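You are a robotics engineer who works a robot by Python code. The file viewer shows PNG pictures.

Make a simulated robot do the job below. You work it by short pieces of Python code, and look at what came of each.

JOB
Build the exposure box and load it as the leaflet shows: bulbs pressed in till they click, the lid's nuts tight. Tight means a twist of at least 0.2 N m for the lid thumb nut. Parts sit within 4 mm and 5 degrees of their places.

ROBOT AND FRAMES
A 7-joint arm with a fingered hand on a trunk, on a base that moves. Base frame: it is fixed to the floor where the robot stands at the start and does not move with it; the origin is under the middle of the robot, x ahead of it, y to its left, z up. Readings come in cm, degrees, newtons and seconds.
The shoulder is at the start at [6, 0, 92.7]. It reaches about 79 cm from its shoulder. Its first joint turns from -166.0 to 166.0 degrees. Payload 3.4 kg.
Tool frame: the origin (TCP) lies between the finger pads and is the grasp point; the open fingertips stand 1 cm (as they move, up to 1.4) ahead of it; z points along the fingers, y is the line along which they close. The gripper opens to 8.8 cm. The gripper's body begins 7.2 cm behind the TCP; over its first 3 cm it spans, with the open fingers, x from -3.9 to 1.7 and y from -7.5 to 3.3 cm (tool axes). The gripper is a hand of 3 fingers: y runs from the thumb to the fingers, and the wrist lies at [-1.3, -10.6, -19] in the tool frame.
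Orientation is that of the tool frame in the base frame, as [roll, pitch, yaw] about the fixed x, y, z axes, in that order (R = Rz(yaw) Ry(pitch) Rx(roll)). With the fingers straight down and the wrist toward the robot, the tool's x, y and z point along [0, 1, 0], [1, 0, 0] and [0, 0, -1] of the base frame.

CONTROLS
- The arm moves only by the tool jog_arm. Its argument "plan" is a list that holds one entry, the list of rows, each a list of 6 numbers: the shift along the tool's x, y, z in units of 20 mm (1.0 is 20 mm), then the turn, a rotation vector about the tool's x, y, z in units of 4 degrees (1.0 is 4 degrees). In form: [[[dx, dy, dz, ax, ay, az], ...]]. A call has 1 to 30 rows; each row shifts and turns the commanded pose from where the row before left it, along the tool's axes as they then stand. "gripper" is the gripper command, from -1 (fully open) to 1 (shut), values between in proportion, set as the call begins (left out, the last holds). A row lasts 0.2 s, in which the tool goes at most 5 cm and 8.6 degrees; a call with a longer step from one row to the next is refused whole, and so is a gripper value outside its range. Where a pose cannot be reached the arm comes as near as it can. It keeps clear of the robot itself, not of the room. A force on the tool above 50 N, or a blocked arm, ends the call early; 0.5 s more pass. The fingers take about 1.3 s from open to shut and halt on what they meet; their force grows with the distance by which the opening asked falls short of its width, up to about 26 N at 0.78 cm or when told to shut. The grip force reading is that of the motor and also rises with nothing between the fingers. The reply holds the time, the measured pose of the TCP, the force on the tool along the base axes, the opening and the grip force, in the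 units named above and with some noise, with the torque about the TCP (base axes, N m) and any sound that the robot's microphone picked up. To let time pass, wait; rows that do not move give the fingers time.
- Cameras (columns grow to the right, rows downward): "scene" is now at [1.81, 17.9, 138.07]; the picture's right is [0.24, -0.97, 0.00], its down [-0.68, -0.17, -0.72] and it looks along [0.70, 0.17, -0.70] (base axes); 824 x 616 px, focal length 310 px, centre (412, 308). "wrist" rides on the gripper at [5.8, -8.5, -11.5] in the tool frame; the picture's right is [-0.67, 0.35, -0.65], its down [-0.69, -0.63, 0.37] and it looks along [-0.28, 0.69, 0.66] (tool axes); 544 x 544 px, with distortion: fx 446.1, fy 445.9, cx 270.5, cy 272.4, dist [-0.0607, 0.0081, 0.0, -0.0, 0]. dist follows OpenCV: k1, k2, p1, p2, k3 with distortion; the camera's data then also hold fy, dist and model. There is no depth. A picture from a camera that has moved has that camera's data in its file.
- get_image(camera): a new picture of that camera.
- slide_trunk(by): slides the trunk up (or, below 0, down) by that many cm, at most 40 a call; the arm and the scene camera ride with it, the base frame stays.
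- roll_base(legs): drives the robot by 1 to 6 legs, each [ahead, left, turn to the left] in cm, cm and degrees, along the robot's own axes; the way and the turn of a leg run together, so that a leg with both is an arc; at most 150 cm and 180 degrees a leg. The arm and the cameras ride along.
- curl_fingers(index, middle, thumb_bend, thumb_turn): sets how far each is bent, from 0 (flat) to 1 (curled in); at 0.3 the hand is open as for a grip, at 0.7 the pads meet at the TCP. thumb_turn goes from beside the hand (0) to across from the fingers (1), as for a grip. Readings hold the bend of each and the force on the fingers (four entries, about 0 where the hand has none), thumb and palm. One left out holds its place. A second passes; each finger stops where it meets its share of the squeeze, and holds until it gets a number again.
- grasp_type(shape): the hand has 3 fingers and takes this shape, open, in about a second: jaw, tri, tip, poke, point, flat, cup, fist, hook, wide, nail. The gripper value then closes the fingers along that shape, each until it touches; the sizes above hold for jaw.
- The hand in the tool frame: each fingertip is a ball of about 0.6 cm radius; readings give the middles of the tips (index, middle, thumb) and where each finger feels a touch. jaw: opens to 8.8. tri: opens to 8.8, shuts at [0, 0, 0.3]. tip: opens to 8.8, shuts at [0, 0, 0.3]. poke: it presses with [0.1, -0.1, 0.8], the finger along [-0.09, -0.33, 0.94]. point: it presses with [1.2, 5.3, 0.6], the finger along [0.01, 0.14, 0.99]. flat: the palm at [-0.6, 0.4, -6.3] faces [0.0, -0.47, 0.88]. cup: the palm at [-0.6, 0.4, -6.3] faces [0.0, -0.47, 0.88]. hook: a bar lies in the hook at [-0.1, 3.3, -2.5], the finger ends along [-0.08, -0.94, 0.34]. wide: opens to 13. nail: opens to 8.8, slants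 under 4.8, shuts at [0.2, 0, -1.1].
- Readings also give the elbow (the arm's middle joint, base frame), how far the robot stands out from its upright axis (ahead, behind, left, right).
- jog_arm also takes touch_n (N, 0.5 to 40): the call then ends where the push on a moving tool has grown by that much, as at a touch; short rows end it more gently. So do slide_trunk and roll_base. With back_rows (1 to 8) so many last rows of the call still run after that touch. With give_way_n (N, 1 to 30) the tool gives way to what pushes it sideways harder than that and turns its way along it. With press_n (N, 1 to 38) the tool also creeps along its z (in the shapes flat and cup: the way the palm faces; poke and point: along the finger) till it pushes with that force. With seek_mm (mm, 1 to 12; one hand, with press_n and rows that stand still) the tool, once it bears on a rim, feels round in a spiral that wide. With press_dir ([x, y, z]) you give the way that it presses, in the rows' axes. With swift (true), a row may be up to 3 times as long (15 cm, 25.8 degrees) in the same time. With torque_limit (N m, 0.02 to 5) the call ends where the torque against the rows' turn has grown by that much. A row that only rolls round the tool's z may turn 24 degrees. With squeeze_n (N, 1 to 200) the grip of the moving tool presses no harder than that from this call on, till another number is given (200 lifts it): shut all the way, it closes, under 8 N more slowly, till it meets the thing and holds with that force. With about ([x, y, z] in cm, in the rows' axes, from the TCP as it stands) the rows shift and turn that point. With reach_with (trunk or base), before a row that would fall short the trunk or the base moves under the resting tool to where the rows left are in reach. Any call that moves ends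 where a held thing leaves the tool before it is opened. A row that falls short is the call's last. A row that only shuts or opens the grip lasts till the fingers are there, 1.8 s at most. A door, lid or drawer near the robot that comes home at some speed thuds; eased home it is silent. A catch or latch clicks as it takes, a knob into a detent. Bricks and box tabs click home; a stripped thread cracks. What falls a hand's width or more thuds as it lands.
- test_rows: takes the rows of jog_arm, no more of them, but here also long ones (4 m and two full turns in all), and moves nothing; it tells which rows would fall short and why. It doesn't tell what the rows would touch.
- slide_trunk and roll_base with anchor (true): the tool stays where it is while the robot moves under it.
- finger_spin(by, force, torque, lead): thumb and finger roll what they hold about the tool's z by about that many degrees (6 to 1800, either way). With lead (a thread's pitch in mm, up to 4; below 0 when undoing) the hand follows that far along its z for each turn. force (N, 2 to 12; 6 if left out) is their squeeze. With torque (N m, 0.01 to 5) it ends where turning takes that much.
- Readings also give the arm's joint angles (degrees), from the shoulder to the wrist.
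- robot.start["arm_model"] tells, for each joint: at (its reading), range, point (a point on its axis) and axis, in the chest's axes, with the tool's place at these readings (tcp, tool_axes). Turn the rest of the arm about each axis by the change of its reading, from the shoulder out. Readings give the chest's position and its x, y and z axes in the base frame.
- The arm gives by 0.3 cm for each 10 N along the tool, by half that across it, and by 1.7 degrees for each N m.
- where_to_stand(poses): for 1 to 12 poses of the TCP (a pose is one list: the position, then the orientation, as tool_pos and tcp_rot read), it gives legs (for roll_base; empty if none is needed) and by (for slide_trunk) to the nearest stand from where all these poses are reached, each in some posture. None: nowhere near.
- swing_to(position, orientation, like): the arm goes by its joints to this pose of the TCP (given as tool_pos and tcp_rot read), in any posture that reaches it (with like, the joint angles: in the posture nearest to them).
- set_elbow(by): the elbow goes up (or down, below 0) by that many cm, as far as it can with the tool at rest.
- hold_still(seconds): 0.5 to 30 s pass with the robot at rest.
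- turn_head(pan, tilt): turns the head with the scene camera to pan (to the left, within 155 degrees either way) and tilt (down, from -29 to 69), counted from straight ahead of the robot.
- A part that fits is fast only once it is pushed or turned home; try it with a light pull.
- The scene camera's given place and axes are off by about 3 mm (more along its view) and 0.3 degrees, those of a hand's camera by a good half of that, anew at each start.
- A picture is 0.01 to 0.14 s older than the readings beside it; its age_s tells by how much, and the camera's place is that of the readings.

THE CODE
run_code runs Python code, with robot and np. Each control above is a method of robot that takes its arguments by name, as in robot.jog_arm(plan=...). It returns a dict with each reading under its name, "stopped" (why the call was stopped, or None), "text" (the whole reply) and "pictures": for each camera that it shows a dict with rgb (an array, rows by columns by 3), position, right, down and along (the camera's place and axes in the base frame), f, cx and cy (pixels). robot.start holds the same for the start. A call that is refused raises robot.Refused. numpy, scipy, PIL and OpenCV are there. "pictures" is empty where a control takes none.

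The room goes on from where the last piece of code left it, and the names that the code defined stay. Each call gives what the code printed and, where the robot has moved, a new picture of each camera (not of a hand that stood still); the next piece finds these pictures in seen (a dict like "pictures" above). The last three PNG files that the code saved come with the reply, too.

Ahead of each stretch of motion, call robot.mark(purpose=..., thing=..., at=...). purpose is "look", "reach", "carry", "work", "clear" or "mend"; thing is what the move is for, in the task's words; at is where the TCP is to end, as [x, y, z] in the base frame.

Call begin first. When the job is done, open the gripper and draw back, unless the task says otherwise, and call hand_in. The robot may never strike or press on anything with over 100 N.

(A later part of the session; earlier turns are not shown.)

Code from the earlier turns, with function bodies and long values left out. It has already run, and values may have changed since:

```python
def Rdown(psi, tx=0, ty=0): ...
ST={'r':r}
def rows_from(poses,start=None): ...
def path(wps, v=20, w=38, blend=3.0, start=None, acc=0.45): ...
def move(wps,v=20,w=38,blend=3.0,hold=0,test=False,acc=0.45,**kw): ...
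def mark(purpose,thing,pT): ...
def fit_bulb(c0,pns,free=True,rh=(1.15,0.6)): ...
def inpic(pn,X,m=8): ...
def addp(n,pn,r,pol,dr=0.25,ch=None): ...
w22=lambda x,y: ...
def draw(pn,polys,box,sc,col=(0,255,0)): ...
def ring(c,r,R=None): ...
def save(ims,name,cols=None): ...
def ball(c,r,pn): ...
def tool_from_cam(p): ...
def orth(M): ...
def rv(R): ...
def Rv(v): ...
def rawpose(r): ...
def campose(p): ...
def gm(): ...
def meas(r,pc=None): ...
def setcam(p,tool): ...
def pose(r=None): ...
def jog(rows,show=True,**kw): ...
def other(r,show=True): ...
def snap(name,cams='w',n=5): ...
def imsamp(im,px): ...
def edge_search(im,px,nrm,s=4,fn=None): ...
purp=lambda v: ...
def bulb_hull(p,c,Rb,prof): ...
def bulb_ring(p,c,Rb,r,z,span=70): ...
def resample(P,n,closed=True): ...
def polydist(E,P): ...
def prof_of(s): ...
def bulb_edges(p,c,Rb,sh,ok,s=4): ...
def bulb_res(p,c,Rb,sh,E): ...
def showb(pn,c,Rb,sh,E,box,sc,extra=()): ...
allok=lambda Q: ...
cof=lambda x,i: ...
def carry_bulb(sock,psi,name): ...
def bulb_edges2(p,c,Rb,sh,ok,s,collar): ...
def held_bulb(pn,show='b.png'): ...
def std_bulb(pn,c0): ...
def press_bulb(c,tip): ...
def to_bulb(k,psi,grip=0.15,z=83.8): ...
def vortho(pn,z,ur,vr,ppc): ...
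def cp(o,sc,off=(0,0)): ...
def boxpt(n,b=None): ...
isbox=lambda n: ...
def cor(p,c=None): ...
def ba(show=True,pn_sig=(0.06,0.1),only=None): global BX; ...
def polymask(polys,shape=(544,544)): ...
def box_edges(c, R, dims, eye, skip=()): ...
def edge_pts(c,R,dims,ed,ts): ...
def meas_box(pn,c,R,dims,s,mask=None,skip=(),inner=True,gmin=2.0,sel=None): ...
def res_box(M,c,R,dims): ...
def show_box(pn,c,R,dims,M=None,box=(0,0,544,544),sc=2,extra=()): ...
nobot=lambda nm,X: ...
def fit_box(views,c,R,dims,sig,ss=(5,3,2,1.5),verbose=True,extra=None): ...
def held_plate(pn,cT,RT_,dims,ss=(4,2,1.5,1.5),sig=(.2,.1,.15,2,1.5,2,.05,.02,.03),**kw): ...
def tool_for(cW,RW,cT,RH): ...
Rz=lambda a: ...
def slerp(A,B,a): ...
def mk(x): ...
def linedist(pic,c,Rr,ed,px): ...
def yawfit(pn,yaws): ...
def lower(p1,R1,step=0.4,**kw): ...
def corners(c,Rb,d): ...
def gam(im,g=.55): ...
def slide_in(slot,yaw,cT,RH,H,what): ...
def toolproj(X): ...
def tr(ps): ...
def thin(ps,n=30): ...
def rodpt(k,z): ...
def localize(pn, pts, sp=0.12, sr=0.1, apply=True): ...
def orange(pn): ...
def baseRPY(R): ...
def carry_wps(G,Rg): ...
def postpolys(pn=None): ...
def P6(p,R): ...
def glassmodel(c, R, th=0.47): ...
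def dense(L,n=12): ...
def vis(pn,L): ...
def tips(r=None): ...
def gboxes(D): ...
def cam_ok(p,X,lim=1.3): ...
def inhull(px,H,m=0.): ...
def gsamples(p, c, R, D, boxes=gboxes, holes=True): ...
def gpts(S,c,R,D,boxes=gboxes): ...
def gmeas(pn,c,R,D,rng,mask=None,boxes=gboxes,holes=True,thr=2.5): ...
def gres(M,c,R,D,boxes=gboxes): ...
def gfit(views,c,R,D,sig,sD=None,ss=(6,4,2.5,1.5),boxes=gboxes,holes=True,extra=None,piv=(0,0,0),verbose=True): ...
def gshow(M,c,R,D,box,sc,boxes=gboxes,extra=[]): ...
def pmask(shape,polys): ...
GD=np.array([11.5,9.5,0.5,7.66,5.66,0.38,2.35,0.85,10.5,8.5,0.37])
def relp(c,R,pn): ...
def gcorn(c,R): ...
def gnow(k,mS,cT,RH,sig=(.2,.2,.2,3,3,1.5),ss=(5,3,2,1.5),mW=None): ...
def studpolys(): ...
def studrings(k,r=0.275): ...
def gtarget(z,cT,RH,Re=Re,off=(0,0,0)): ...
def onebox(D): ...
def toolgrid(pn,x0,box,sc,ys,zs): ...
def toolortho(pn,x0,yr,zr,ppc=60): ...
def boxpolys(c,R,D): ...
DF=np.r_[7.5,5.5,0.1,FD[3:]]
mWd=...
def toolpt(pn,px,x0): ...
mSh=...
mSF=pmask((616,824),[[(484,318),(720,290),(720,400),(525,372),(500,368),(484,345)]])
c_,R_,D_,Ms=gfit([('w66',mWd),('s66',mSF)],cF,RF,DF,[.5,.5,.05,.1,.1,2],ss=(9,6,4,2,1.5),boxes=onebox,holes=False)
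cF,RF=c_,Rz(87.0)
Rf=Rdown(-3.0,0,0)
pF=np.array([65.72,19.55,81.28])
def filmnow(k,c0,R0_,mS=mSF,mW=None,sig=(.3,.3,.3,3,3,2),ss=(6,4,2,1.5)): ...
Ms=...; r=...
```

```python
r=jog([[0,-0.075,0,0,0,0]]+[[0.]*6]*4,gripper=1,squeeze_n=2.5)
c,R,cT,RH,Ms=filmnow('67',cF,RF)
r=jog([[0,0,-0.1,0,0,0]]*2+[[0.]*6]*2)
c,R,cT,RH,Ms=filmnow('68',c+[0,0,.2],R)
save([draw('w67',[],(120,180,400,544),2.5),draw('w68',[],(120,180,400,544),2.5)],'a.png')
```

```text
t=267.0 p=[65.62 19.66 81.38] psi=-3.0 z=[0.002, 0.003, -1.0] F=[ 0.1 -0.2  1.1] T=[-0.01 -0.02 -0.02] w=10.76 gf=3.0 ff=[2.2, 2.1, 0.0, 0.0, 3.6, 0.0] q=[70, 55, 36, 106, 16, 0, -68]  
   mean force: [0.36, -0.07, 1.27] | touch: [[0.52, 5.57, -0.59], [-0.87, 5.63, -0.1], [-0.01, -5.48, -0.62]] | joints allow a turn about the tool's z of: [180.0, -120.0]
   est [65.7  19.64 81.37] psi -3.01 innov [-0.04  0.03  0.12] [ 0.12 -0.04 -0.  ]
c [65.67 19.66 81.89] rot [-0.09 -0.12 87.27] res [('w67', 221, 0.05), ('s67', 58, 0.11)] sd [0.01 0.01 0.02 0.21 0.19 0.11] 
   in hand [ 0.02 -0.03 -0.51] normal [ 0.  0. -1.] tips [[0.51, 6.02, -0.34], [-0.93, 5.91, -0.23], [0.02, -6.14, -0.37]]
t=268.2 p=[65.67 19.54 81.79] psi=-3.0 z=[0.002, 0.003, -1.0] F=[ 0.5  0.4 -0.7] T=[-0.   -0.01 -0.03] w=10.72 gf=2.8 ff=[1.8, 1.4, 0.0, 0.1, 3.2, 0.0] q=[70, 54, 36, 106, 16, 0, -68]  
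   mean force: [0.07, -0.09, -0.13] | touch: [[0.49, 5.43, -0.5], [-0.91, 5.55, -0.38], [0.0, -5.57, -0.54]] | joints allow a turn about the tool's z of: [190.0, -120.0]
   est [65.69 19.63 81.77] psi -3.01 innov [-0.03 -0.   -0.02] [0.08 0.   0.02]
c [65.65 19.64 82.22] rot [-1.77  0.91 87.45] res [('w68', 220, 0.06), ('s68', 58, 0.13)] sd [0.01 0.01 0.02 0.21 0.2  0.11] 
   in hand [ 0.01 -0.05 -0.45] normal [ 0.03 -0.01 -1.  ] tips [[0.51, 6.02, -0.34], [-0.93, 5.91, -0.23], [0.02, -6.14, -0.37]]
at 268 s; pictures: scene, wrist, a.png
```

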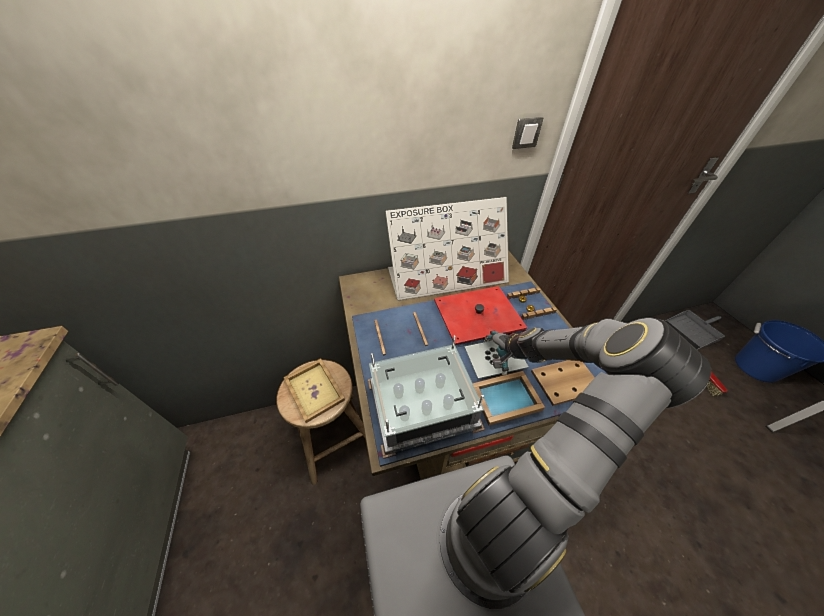

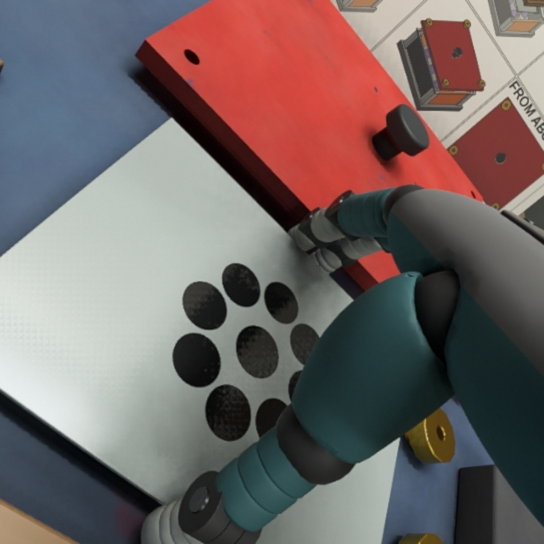

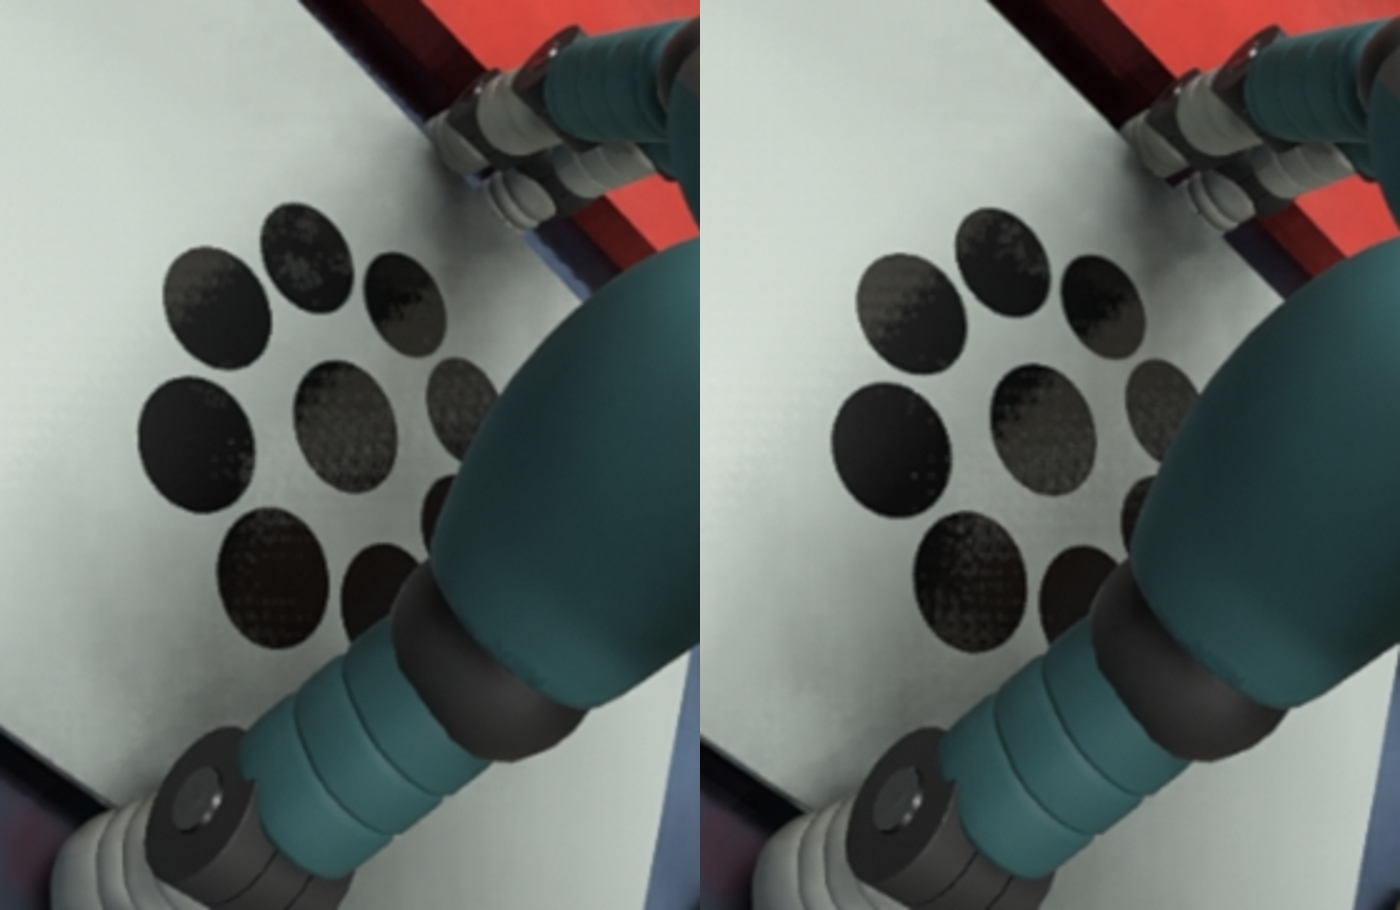

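```python
mark('carry','film',(57.6,44,90.8))
r=jog([[0,0,-0.15,0,0,0],[0,0,-0.3,0,0,0],[0,0,-0.15,0,0,0]]+[[0.]*6]*1)
p,Rt=pose();c,R,cT,RH,Ms=filmnow('69',p+Rt@cT,Rt@RH)
save([gshow(Ms[0],c,R,DF,(0,0,544,544),1.7,onebox),gshow(Ms[1],c,R,DF,(450,325,540,395),9,onebox)],'a.png')
```

```text
t=269.3 p=[65.63 19.66 82.83] psi=-3.0 z=[0.002, 0.003, -1.0] F=[-0.8 -0.2  0.4] T=[-0.03  0.02 -0.04] w=10.73 gf=2.1 ff=[2.2, 1.3, 0.0, 0.1, 3.4, 0.1] q=[71, 52, 36, 108, 17, 1, -67]  
   touch: [[0.48, 5.43, -0.49], [-0.95, 5.4, -0.44], [-0.01, -5.61, -0.35]] | joints allow a turn about the tool's z of: [190.0, -120.0]
   est [65.68 19.62 82.93] psi -3.02 innov [-0.03 -0.02 -0.13] [ 0.07 -0.    0.04]
c [65.63 19.64 83.36] rot [-2.85  1.93 87.35] res [('w69', 220, 0.06), ('s69', 55, 0.23)] sd [0.01 0.01 0.02 0.22 0.21 0.12] 
   in hand [ 0.02 -0.05 -0.43] normal [ 0.06 -0.01 -1.  ] tips [[0.39, 5.91, -0.36], [-0.93, 5.91, -0.23], [0.02, -6.14, -0.37]]
at 269 s; pictures: scene, wrist, a.png
```

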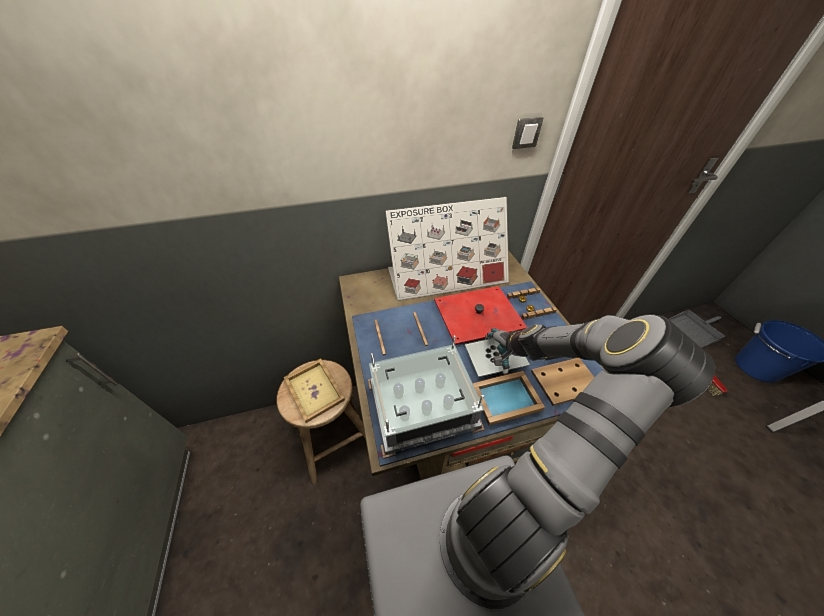

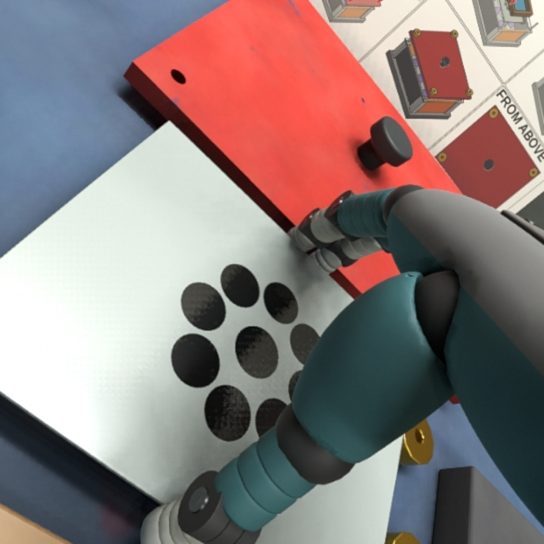

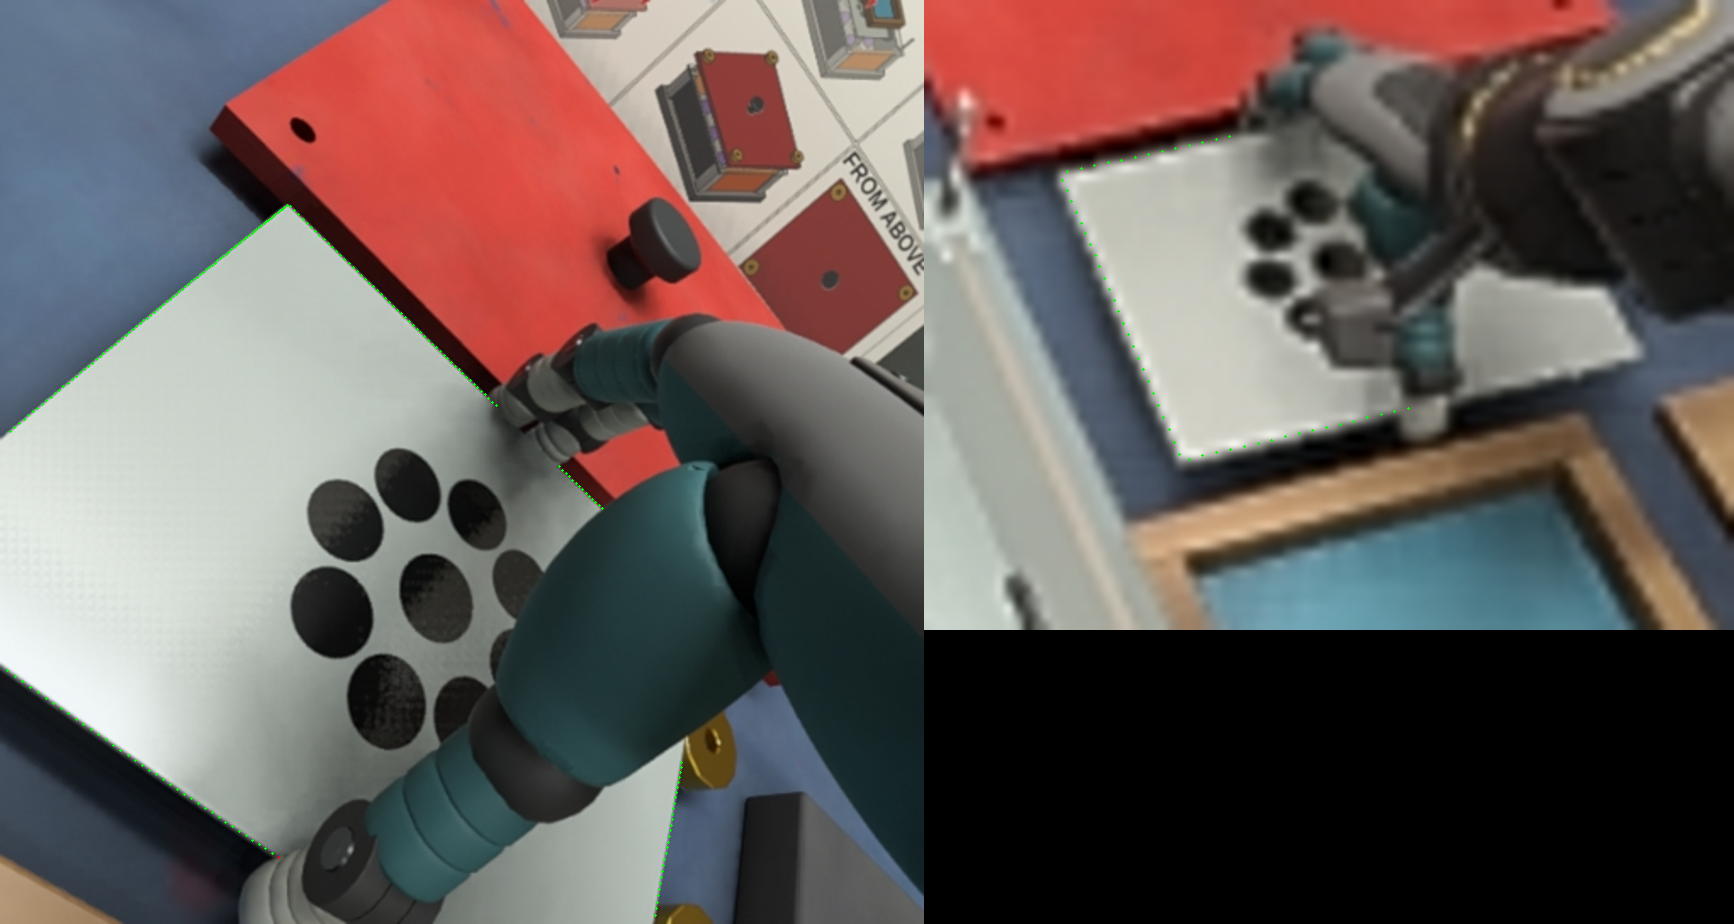

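```python
mS61=pmask((616,824),[[(484,318),(720,290),(720,400),(500,372),(484,345)]])
cG,RG,D_,Ms=gfit([('s61',mS61),('s66',mS61),('w60',pmask((544,544),[[(132,544),(180,490),(280,415),(300,370),(330,322),(250,335),(250,310),(345,180),(544,180),(544,544),(500,544),(445,400),(365,480),(280,544)]]))],(57.58,44.03,90.56),Rz(89.9),GD,[.1,.1,.05,.05,.05,.4],ss=(2.5,2,1.5))
p0,R0=pose()
RHp=RH@Rv(np.array([0,1,0.])*(3.0 if (RH@Rv(np.array([0,3.,0])))[0,2]>RH[0,2] else -3.0));print(RHp[:,2])
pt,Rt=tool_for(np.r_[cG[:2],92.6],Rz(89.9),cT,RHp);print(pt,Rt[:,2])
wps=[(p0+[0,0,6],R0),(np.array([64.5,22.0,97.6]),slerp(R0,Rt,0.5)),(np.r_[pt[:2],97.6],Rt),(pt,Rt)]
ps=path(wps,v=22,w=40,blend=2.5,acc=0.4);t=tr(ps);print(len(ps),t)
for p_,R_ in ps: print(p_)
```

```text
c [57.66 44.08 90.47] rot [ 0.02  0.   89.79] res [('s61', 331, 0.25), ('s66', 331, 0.25), ('w60', 174, 0.35)] sd [0.01 0.02 0.03 0.05 0.05 0.08] 
[ 0.11 -0.01 -0.99]
[57.7  44.12 92.17] [-0.01  0.11 -0.99]
12 would fall short: row 10, 11 (row 10: joint 4 at its end (1 is at the shoulder); short by 1.8 cm and 0.0 degrees; the last pose is in reach with the trunk moved by -10.0 cm; with reach_with the robot looks for a place from which the rows are in reach)
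[65.68 19.62 84.02]
[65.67 19.64 87.27]
[65.33 20.33 91.52]
[64.75 21.5  95.67]
[63.8  24.28 97.6 ]
[62.52 28.45 97.6 ]
[61.23 32.63 97.6 ]
[59.95 36.8  97.6 ]
[58.67 40.98 97.6 ]
[57.76 43.92 96.31]
[57.7  44.12 93.26]
[57.7  44.12 92.17]
at 269 s; pictures: scene, wrist
```

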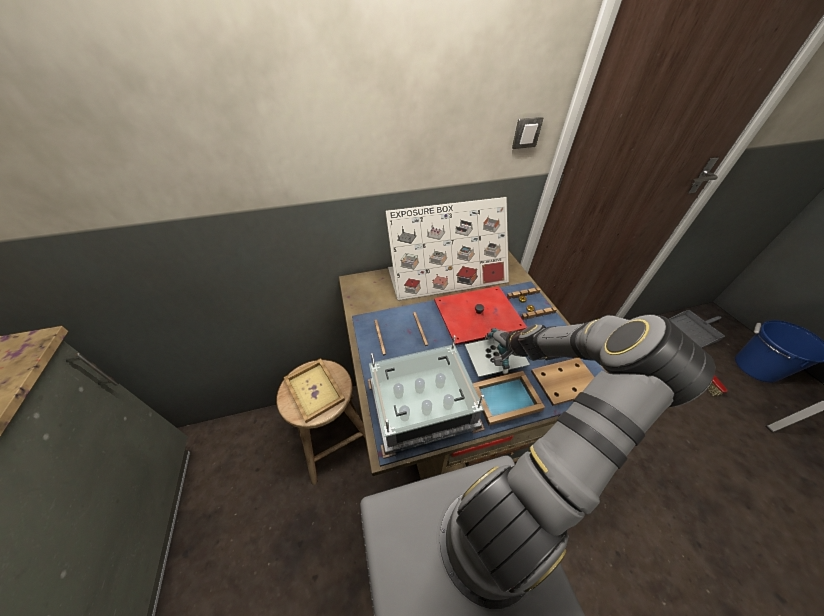

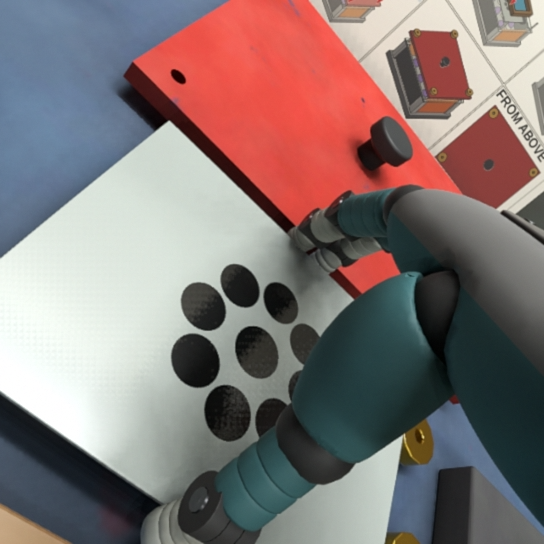

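```python
r=other(robot.slide_trunk(by=-13,anchor=True));print(r['text'])
p,Rt=pose();c,R,cT2,RH2,Ms=filmnow('70',p+Rt@cT,Rt@RH,mS=None,sig=(.3,.3,.5,5,8,2),ss=(10,7,4,2,1.5))
save([gshow(Ms[0],c,R,DF,(0,0,544,544),1.7,onebox),draw('w70',[],(270,190,380,290),9)],'a.png')
```

```text
t=270.7 p=[65.66 19.69 83.07] psi=-3.0 z=[0.002, 0.003, -1.0] F=[ 0.4 -0.8 -0.8] T=[0.03 0.03 0.01] w=9.49 gf=0.1 ff=[0.0, 0.0, 0.0, 0.0, 0.0, 0.0] q=[70, 45, 35, 109, 23, 5, -69] 
   STOP: the held thing left the tool; the commanded pose is now the measured one 
   stopped: the held thing left the tool; the commanded pose is now the measured one
time: 270.7
tool_pos: [58.26, 36.11, 83.07]
tcp_rot: [179.9, -0.2, 102.1]
contact_force: [0.6, -0.7, -0.8]
ft_torque: [0.02, 0.04, 0.01]
grip_width: 9.49
gripper_force: 0.1
shape: wide
bend: [0.28, 0.29, 0.08, 0.99]
finger forces: [0.0, 0.0, 0.0, 0.0, 0.0, 0.0]
fingertips: [[0.54, 5.29, 0.12], [-0.96, 5.22, 0.21], [0.05, -5.5, -0.09]]
joint angles: [70.1, 45.3, 35.4, 109.1, 22.9, 4.8, -69.1]
elbow: [26.33, 32.73, 124.71]
trunk travel left (down, up): [-55.9, 3.1]
robot x, y, heading: [7.09, 47.1, 14.7]
stands out: [52.8, 26.7, 28.0, 29.1]
chest position: [7.34, 47.02, 108.36]
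chest axes: [[0.967, 0.2549, 0.0004], [-0.2549, 0.967, 0.0002], [-0.0003, -0.0003, 1.0]]
head pan, tilt: [-15.0, 46.0]
stopped: the held thing left the tool; the commanded pose is now the measured one
c [65.74 19.58 83.21] rot [-9.28  3.57 86.44] res [('w70', 112, 0.05)] sd [0.02 0.03 0.03 0.42 0.39 0.19] 
   in hand [-0.04  0.06 -0.27] normal [ 0.15 -0.06 -0.99] tips [[0.54, 5.29, 0.12], [-0.96, 5.22, 0.21], [0.05, -5.5, -0.09]]
at 271 s; pictures: scene, wrist, a.png
```

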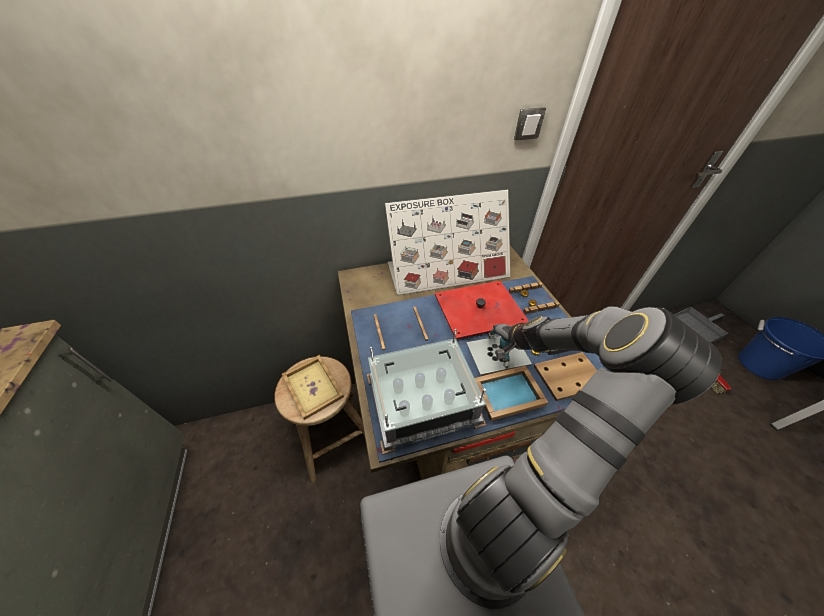

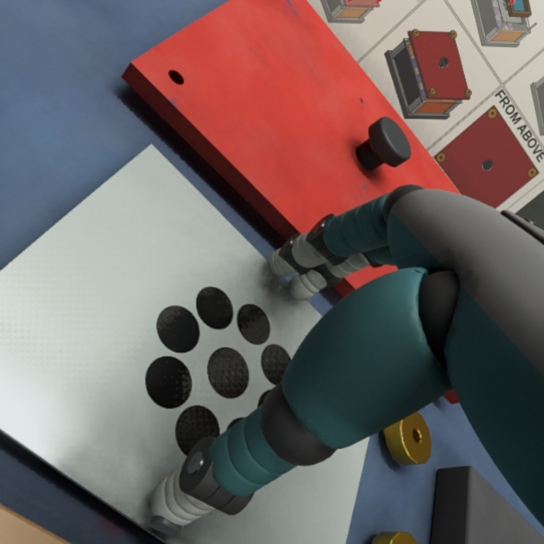

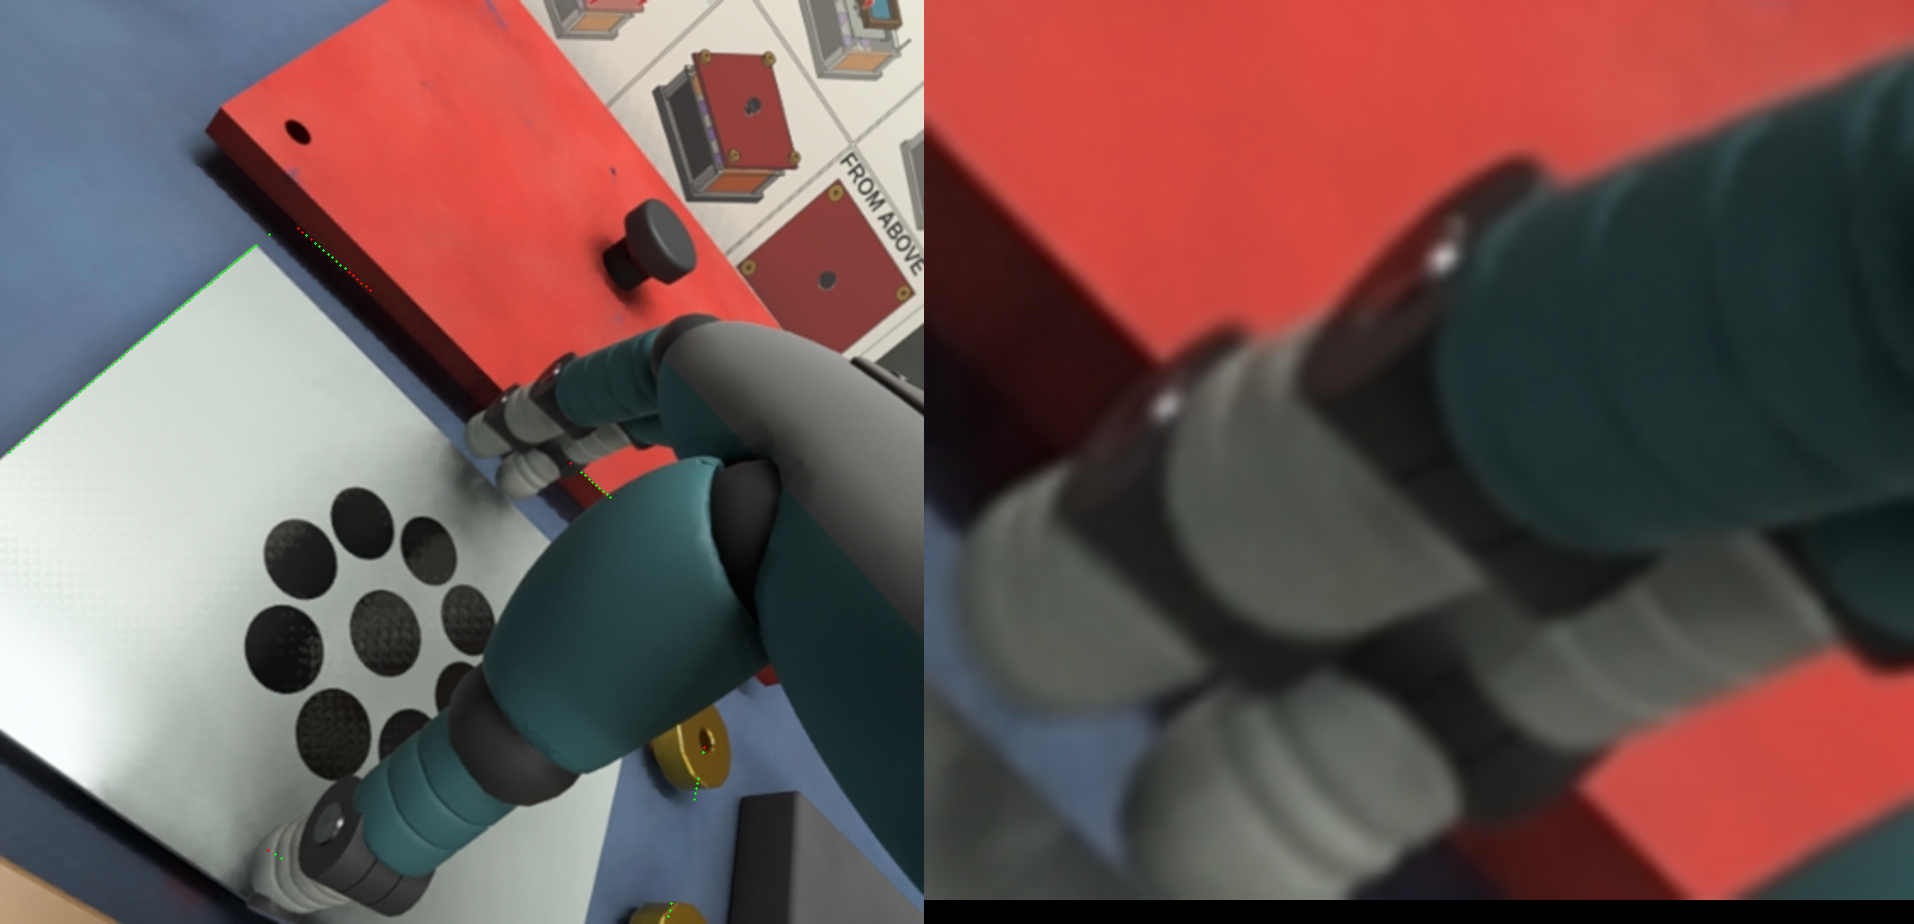

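```python
mark('mend','film',(65.7,19.6,84.3))
r=jog([[0,0,-0.35,0,0,0],[0,0,-0.25,0,0,0]],gripper=-0.735)
r=other(robot.slide_trunk(by=-11.7,anchor=True));print(r['chest position'],r['fingertips'])
snap('71','ws',3)
mSF=pmask((616,824),[[(484,290),(720,260),(720,400),(525,372),(500,368),(484,345)]])
c_,R_,D_,Ms=gfit([('w71',mWd)],(65.7,19.3,81.94),RF,DF,[.7,.7,.05,.1,.1,3],ss=(14,9,6,4,2,1.5),boxes=onebox,holes=False)
save([gshow(Ms[0],c_,R_,DF,(0,0,544,544),1.7,onebox)],'a.png')
dip={'w62':((317.5,209.5),(6.22,-0.52)),'w47':((284.3,250.9),(3.7,0.36)),'w46':((270,273.3),(2.12,0.4)),'w65':((249.4,310.8),(0.15,0.27))}
for x0 in (0.9,1.0,1.1,1.2,1.3):
    o=[]
    for k,(px,tp) in dip.items():
        d=np.array(tp)-toolpt(k,px,x0);o.append((round(np.linalg.norm(d),2),round(np.degrees(np.arctan2(d[0],d[1])))))
    print(x0,o)
```

```text
t=272.2 p=[65.8  19.66 84.2 ] psi=-3.0 z=[0.002, 0.003, -1.0] F=[1.3 0.8 0.2] T=[-0.02  0.01  0.01] w=11.27 gf=0.1 ff=[0.0, 0.1, 0.0, 0.0, 0.0, 0.0] q=[70, 44, 35, 109, 23, 6, -68]  
   joints allow a turn about the tool's z of: [200.0, -150.0]
   est [65.7  19.63 84.16] psi -3.02 innov [0.09 0.05 0.11] [ 0.05 -0.04 -0.02]
t=274.6 p=[65.79 19.67 84.23] psi=-3.0 z=[0.002, 0.003, -1.0] F=[-1.1 -0.3  0.1] T=[-0.02 -0.    0.03] w=11.17 gf=0.0 ff=[0.1, 0.0, 0.0, 0.0, 0.1, 0.0] q=[68, 24, 33, 109, 24, 23, -58]  
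[7.38, 47.04, 97.04] [[0.53, 6.18, -0.47], [-0.9, 6.18, -0.33], [0.04, -6.23, -0.47]]
c [65.13 19.55 81.87] rot [ 0.01  0.01 87.33] res [('w71', 199, 0.07)] sd [0.01 0.01 0.02 0.09 0.09 0.12] 
0.9 [(np.float64(1.08), -30), (np.float64(1.15), -44), (np.float64(1.27), -57), (np.float64(1.11), -60)]
1.0 [(np.float64(1.16), -12), (np.float64(1.18), -27), (np.float64(1.23), -42), (np.float64(1.09), -45)]
1.1 [(np.float64(1.34), 3), (np.float64(1.3), -12), (np.float64(1.29), -27), (np.float64(1.16), -29)]
1.2 [(np.float64(1.6), 14), (np.float64(1.5), 0), (np.float64(1.42), -14), (np.float64(1.29), -17)]
1.3 [(np.float64(1.89), 22), (np.float64(1.75), 9), (np.float64(1.61), -4), (np.float64(1.48), -7)]
at 275 s; pictures: scene, wrist, a.png
```

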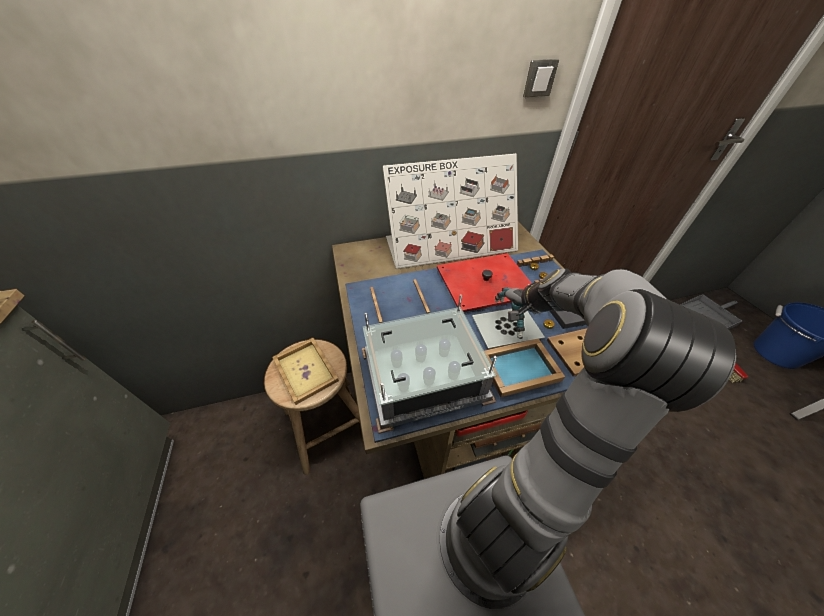

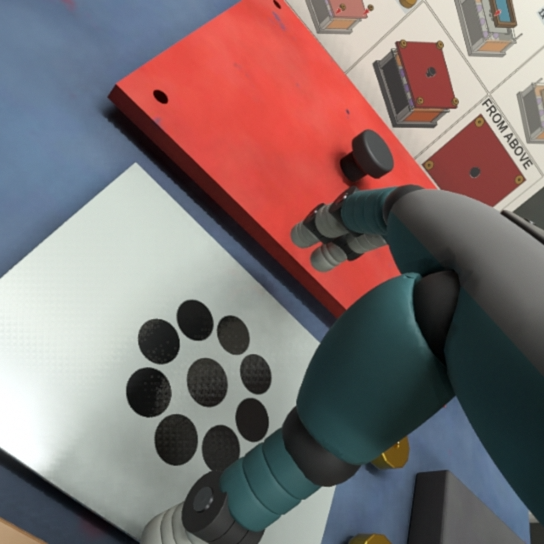

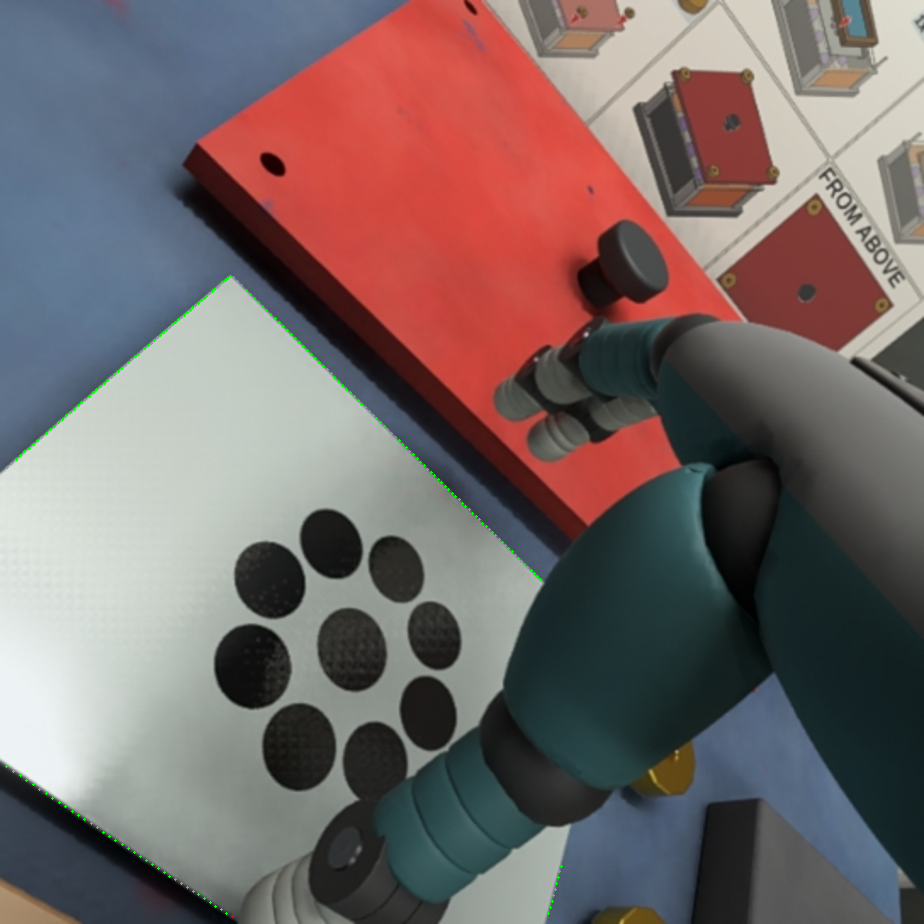

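```python
cF,RF=c_,Rz(87.33)
Rd=Rdown(-2.8,-6,0);th=np.array([0.04,-6.25,-0.5])
def tcp_for(pt,R,loc): return np.array(pt)-R@np.array(loc)
t0=np.array([cF[0]-3.7,19.7,81.9+0.6])
mark('mend','film',tcp_for(t0,Rd,th))
print(tcp_for(t0,Rd,th),tcp_for(t0,Rd,th)+Rd@np.array([-0.9,6.2,-0.35]))
r=move([(tcp_for(t0+[0,0,0.9],Rd,th),Rd),(tcp_for(t0+[0,0,-0.25],Rd,th),Rd)],v=2.5,w=12,acc=0.25,blend=0.5,touch_n=1.5)
snap('72','w',2)
c_,R_,D_,Ms=gfit([('w72',mWd)],cF,RF,DF,[.2,.2,.1,1,1,1],ss=(6,4,2,1.5),boxes=onebox,holes=False)
```

```text
[67.69 19.35 82.66] [73.77 18.16 83.65]
t=277.1 p=[67.65 19.22 82.57] psi=-2.9 z=[0.103, -0.007, -0.995] F=[ 0.4 -0.4  0.2] T=[0.   0.08 0.  ] w=11.24 gf=0.1 ff=[0.1, 0.0, 0.1, 0.1, 0.9, 0.1] q=[75, 31, 41, 109, 29, 14, -68] 
   STOP: stopped in row 8: the force on the tool changed by as much as was asked; the commanded pose now lies on the row's line, as far along as the tool got 
   touch: [-, -, [0.0, -6.28, -0.03]] | joints allow a turn about the tool's z of: [20.0, -120.0] | stopped in row 8: the force on the tool changed by as much as was asked; the commanded pose now lies on the row's line, as far along as the tool got
   est [67.68 19.28 82.57] psi -2.88 innov [-0.01 -0.07  0.17] [ 0.06 -0.1   0.08]
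c [65.11 19.51 81.89] rot [-0.15 -0.08 87.36] res [('w72', 164, 0.04)] sd [0.02 0.07 0.03 0.76 0.24 0.21]
at 277 s; pictures: scene, wrist
```

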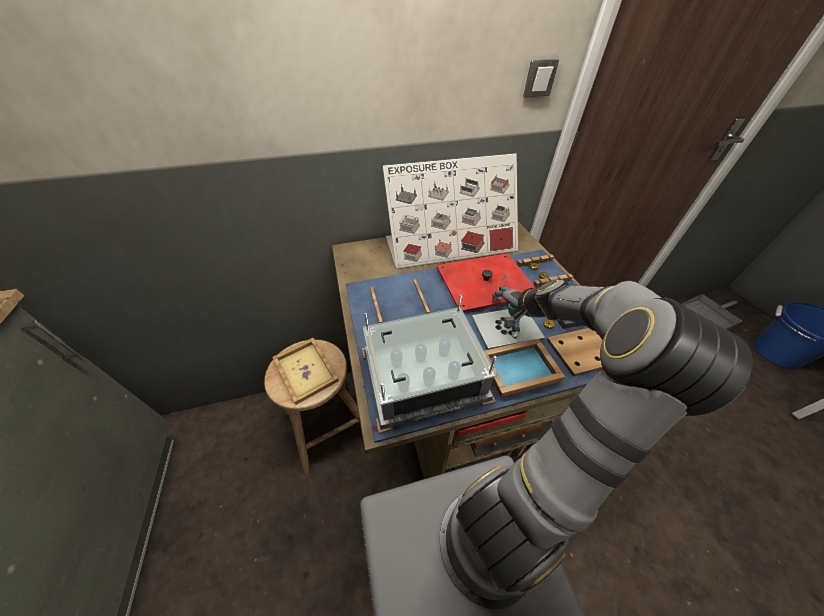

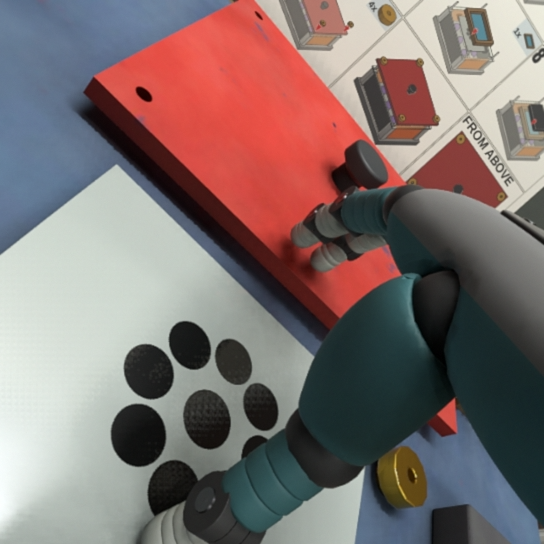

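```python
p0,R0=pose()
Rf=Rdown(-2.7,0,-5)
ps=[(p0+[0.1,0,-0.04],R0),(p0+[0.33,0,-0.05],R0),(p0+[0.56,0,-0.05],R0),(p0+[0.58,0,-0.03],R0)]
ps+=path([(p0+[0.58,0,0.9],R0),(np.array([65.65,19.65,83.2]),Rf)],v=3,w=14,blend=0.5,start=ps[-1],acc=0.25)
r=jog(rows_from(ps)+[[0.]*6],gripper=-0.745);print(r['fingertips'])
snap('73','ws',3)
c_,R_,D_,Ms=gfit([('w73',mWd)],cF+[.5,0,0],RF,DF,[.4,.4,.05,.1,.1,2],ss=(9,6,4,2,1.5),boxes=onebox,holes=False)
print(tips())
```

```text
t=280.0 p=[65.7  19.69 83.25] psi=-2.6 z=[-0.004, -0.084, -0.996] F=[-0.  -0.1 -0.2] T=[0.   0.01 0.03] w=11.27 gf=0.0 ff=[0.1, 0.0, 0.0, 0.0, 0.0, 0.0] q=[64, 22, 31, 112, 23, 17, -58]  
   joints allow a turn about the tool's z of: [20.0, -130.0]
   est [65.67 19.7  83.23] psi -2.67 innov [0.03 0.1  0.06] [ 0.04  0.12 -0.06]
[[0.5, 6.33, -0.57], [-0.85, 6.28, -0.44], [0.07, -6.29, -0.62]]
c [65.2  19.52 81.93] rot [-0.02  0.02 87.22] res [('w73', 214, 0.04)] sd [0.01 0.01 0.01 0.09 0.08 0.1 ] 
[array([72.01, 19.95, 83.75]), array([71.9 , 18.6 , 83.74]), array([59.39, 20.12, 83.84])]
at 280 s; pictures: scene, wrist
```

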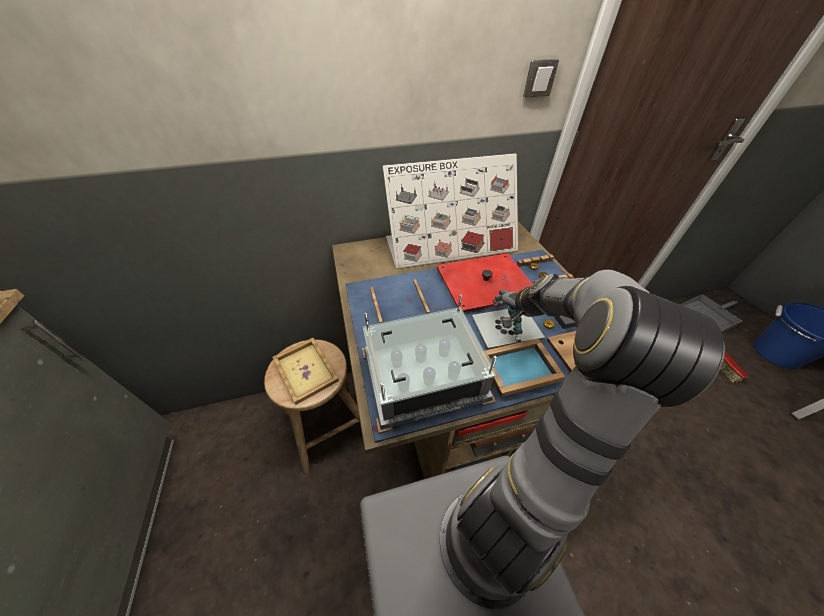

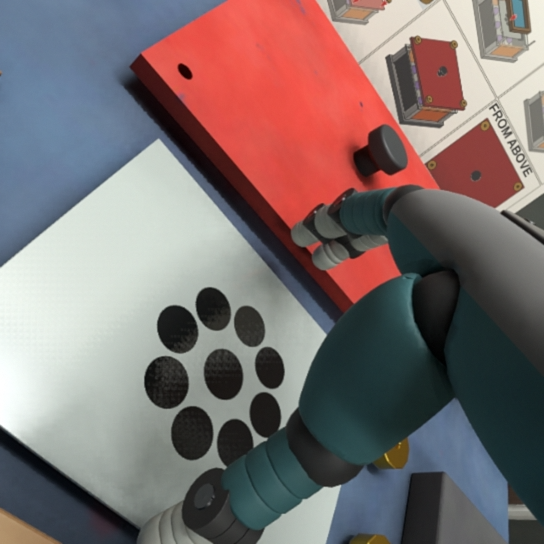

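```python
cF,RF=c_,Rz(87.22)
Rf=Rdown(-2.8,0,-5);pF=np.array([65.45,19.58,81.0])
mark('mend','film',pF)
r=move([(np.r_[pF[:2],82.95],Rf),(pF,Rf)],v=1.5,acc=0.3,blend=0.1,touch_n=2.0)
c,R,cT,RH,Ms=filmnow('74',cF,RF,mS=None,sig=(.3,.3,.2,2,2,2))
print(tips())
```

```text
t=282.3 p=[65.45 19.57 81.09] psi=-2.6 z=[-0.004, -0.084, -0.996] F=[0.4 0.5 0.6] T=[-0.01 -0.02 -0.02] w=11.27 gf=0.1 ff=[0.2, 0.5, 0.0, 0.0, 0.2, 0.0] q=[66, 26, 32, 113, 23, 13, -61]  
   touch: [-, [-0.62, 6.47, 0.08], [-0.01, -5.47, -0.91]] | joints allow a turn about the tool's z of: [20.0, -160.0]
   est [65.48 19.58 81.01] psi -2.76 innov [ 0.1  -0.    0.03] [-0.06  0.18 -0.12]
c [65.12 19.5  81.94] rot [-1.74 -1.76 87.09] res [('w74', 223, 0.08)] sd [0.01 0.01 0.03 0.28 0.2  0.1 ] 
   in hand [-0.17 -0.36 -0.92] normal [-0.09 -0.04 -1.  ] tips [[0.5, 6.33, -0.57], [-0.85, 6.28, -0.44], [0.07, -6.29, -0.62]]
[array([71.83, 19.82, 81.54]), array([71.72, 18.47, 81.52]), array([59.21, 20.  , 81.62])]
at 282 s; pictures: scene, wrist
```

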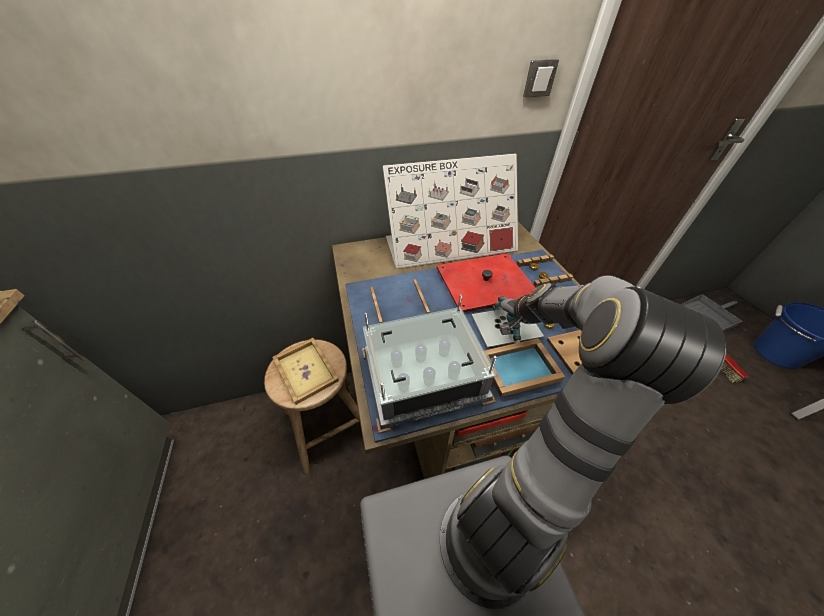

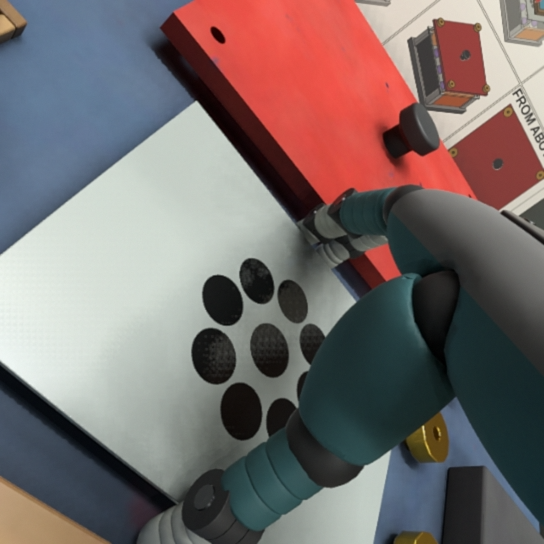

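```python
r=jog([[0,-0.06,0,0,0,0]]+[[0.]*6]*3,gripper=1,squeeze_n=2.5)
mSF=pmask((616,824),[[(492,290),(720,260),(720,400),(545,372),(510,350),(492,330)]])
c,R,cT,RH,Ms=filmnow('75',c,R,mS=mSF,sig=(.3,.3,.3,3,3,2))
print(tips())
save([gshow(Ms[0],c,R,DF,(0,0,544,544),1.7,onebox),gshow(Ms[1],c,R,DF,(460,295,550,365),9,onebox)],'a.png')
```

```text
t=283.3 p=[65.65 19.54 81.33] psi=-2.6 z=[0.008, -0.089, -0.996] F=[3.1 0.8 6. ] T=[-0.08 -0.42  0.06] w=10.80 gf=0.1 ff=[0.8, 6.4, 0.0, 0.0, 0.9, 0.0] q=[67, 26, 33, 113, 24, 13, -62]  
   mean force: [2.11, 1.46, 5.89] | touch: [[0.52, 5.35, -0.81], [-0.49, 6.46, 0.51], [-0.04, -5.74, -0.81]] | joints allow a turn about the tool's z of: [20.0, -160.0]
   est [65.55 19.53 81.34] psi -2.63 innov [ 0.18 -0.05  0.33] [-0.78 -0.16 -0.06]
c [65.03 19.45 82.03] rot [-2.55 -2.32 87.54] res [('w75', 220, 0.06), ('s75', 52, 0.31)] sd [0.   0.01 0.03 0.27 0.18 0.09] 
   in hand [-0.17 -0.5  -0.69] normal [-0.09 -0.04 -1.  ] tips [[0.49, 6.02, -0.28], [-0.9, 6.2, -0.14], [0.03, -6.4, -0.69]]
[array([71.58, 19.77, 81.66]), array([71.7 , 18.37, 81.65]), array([59.15, 19.92, 81.94])]
at 283 s; pictures: scene, wrist, a.png
```

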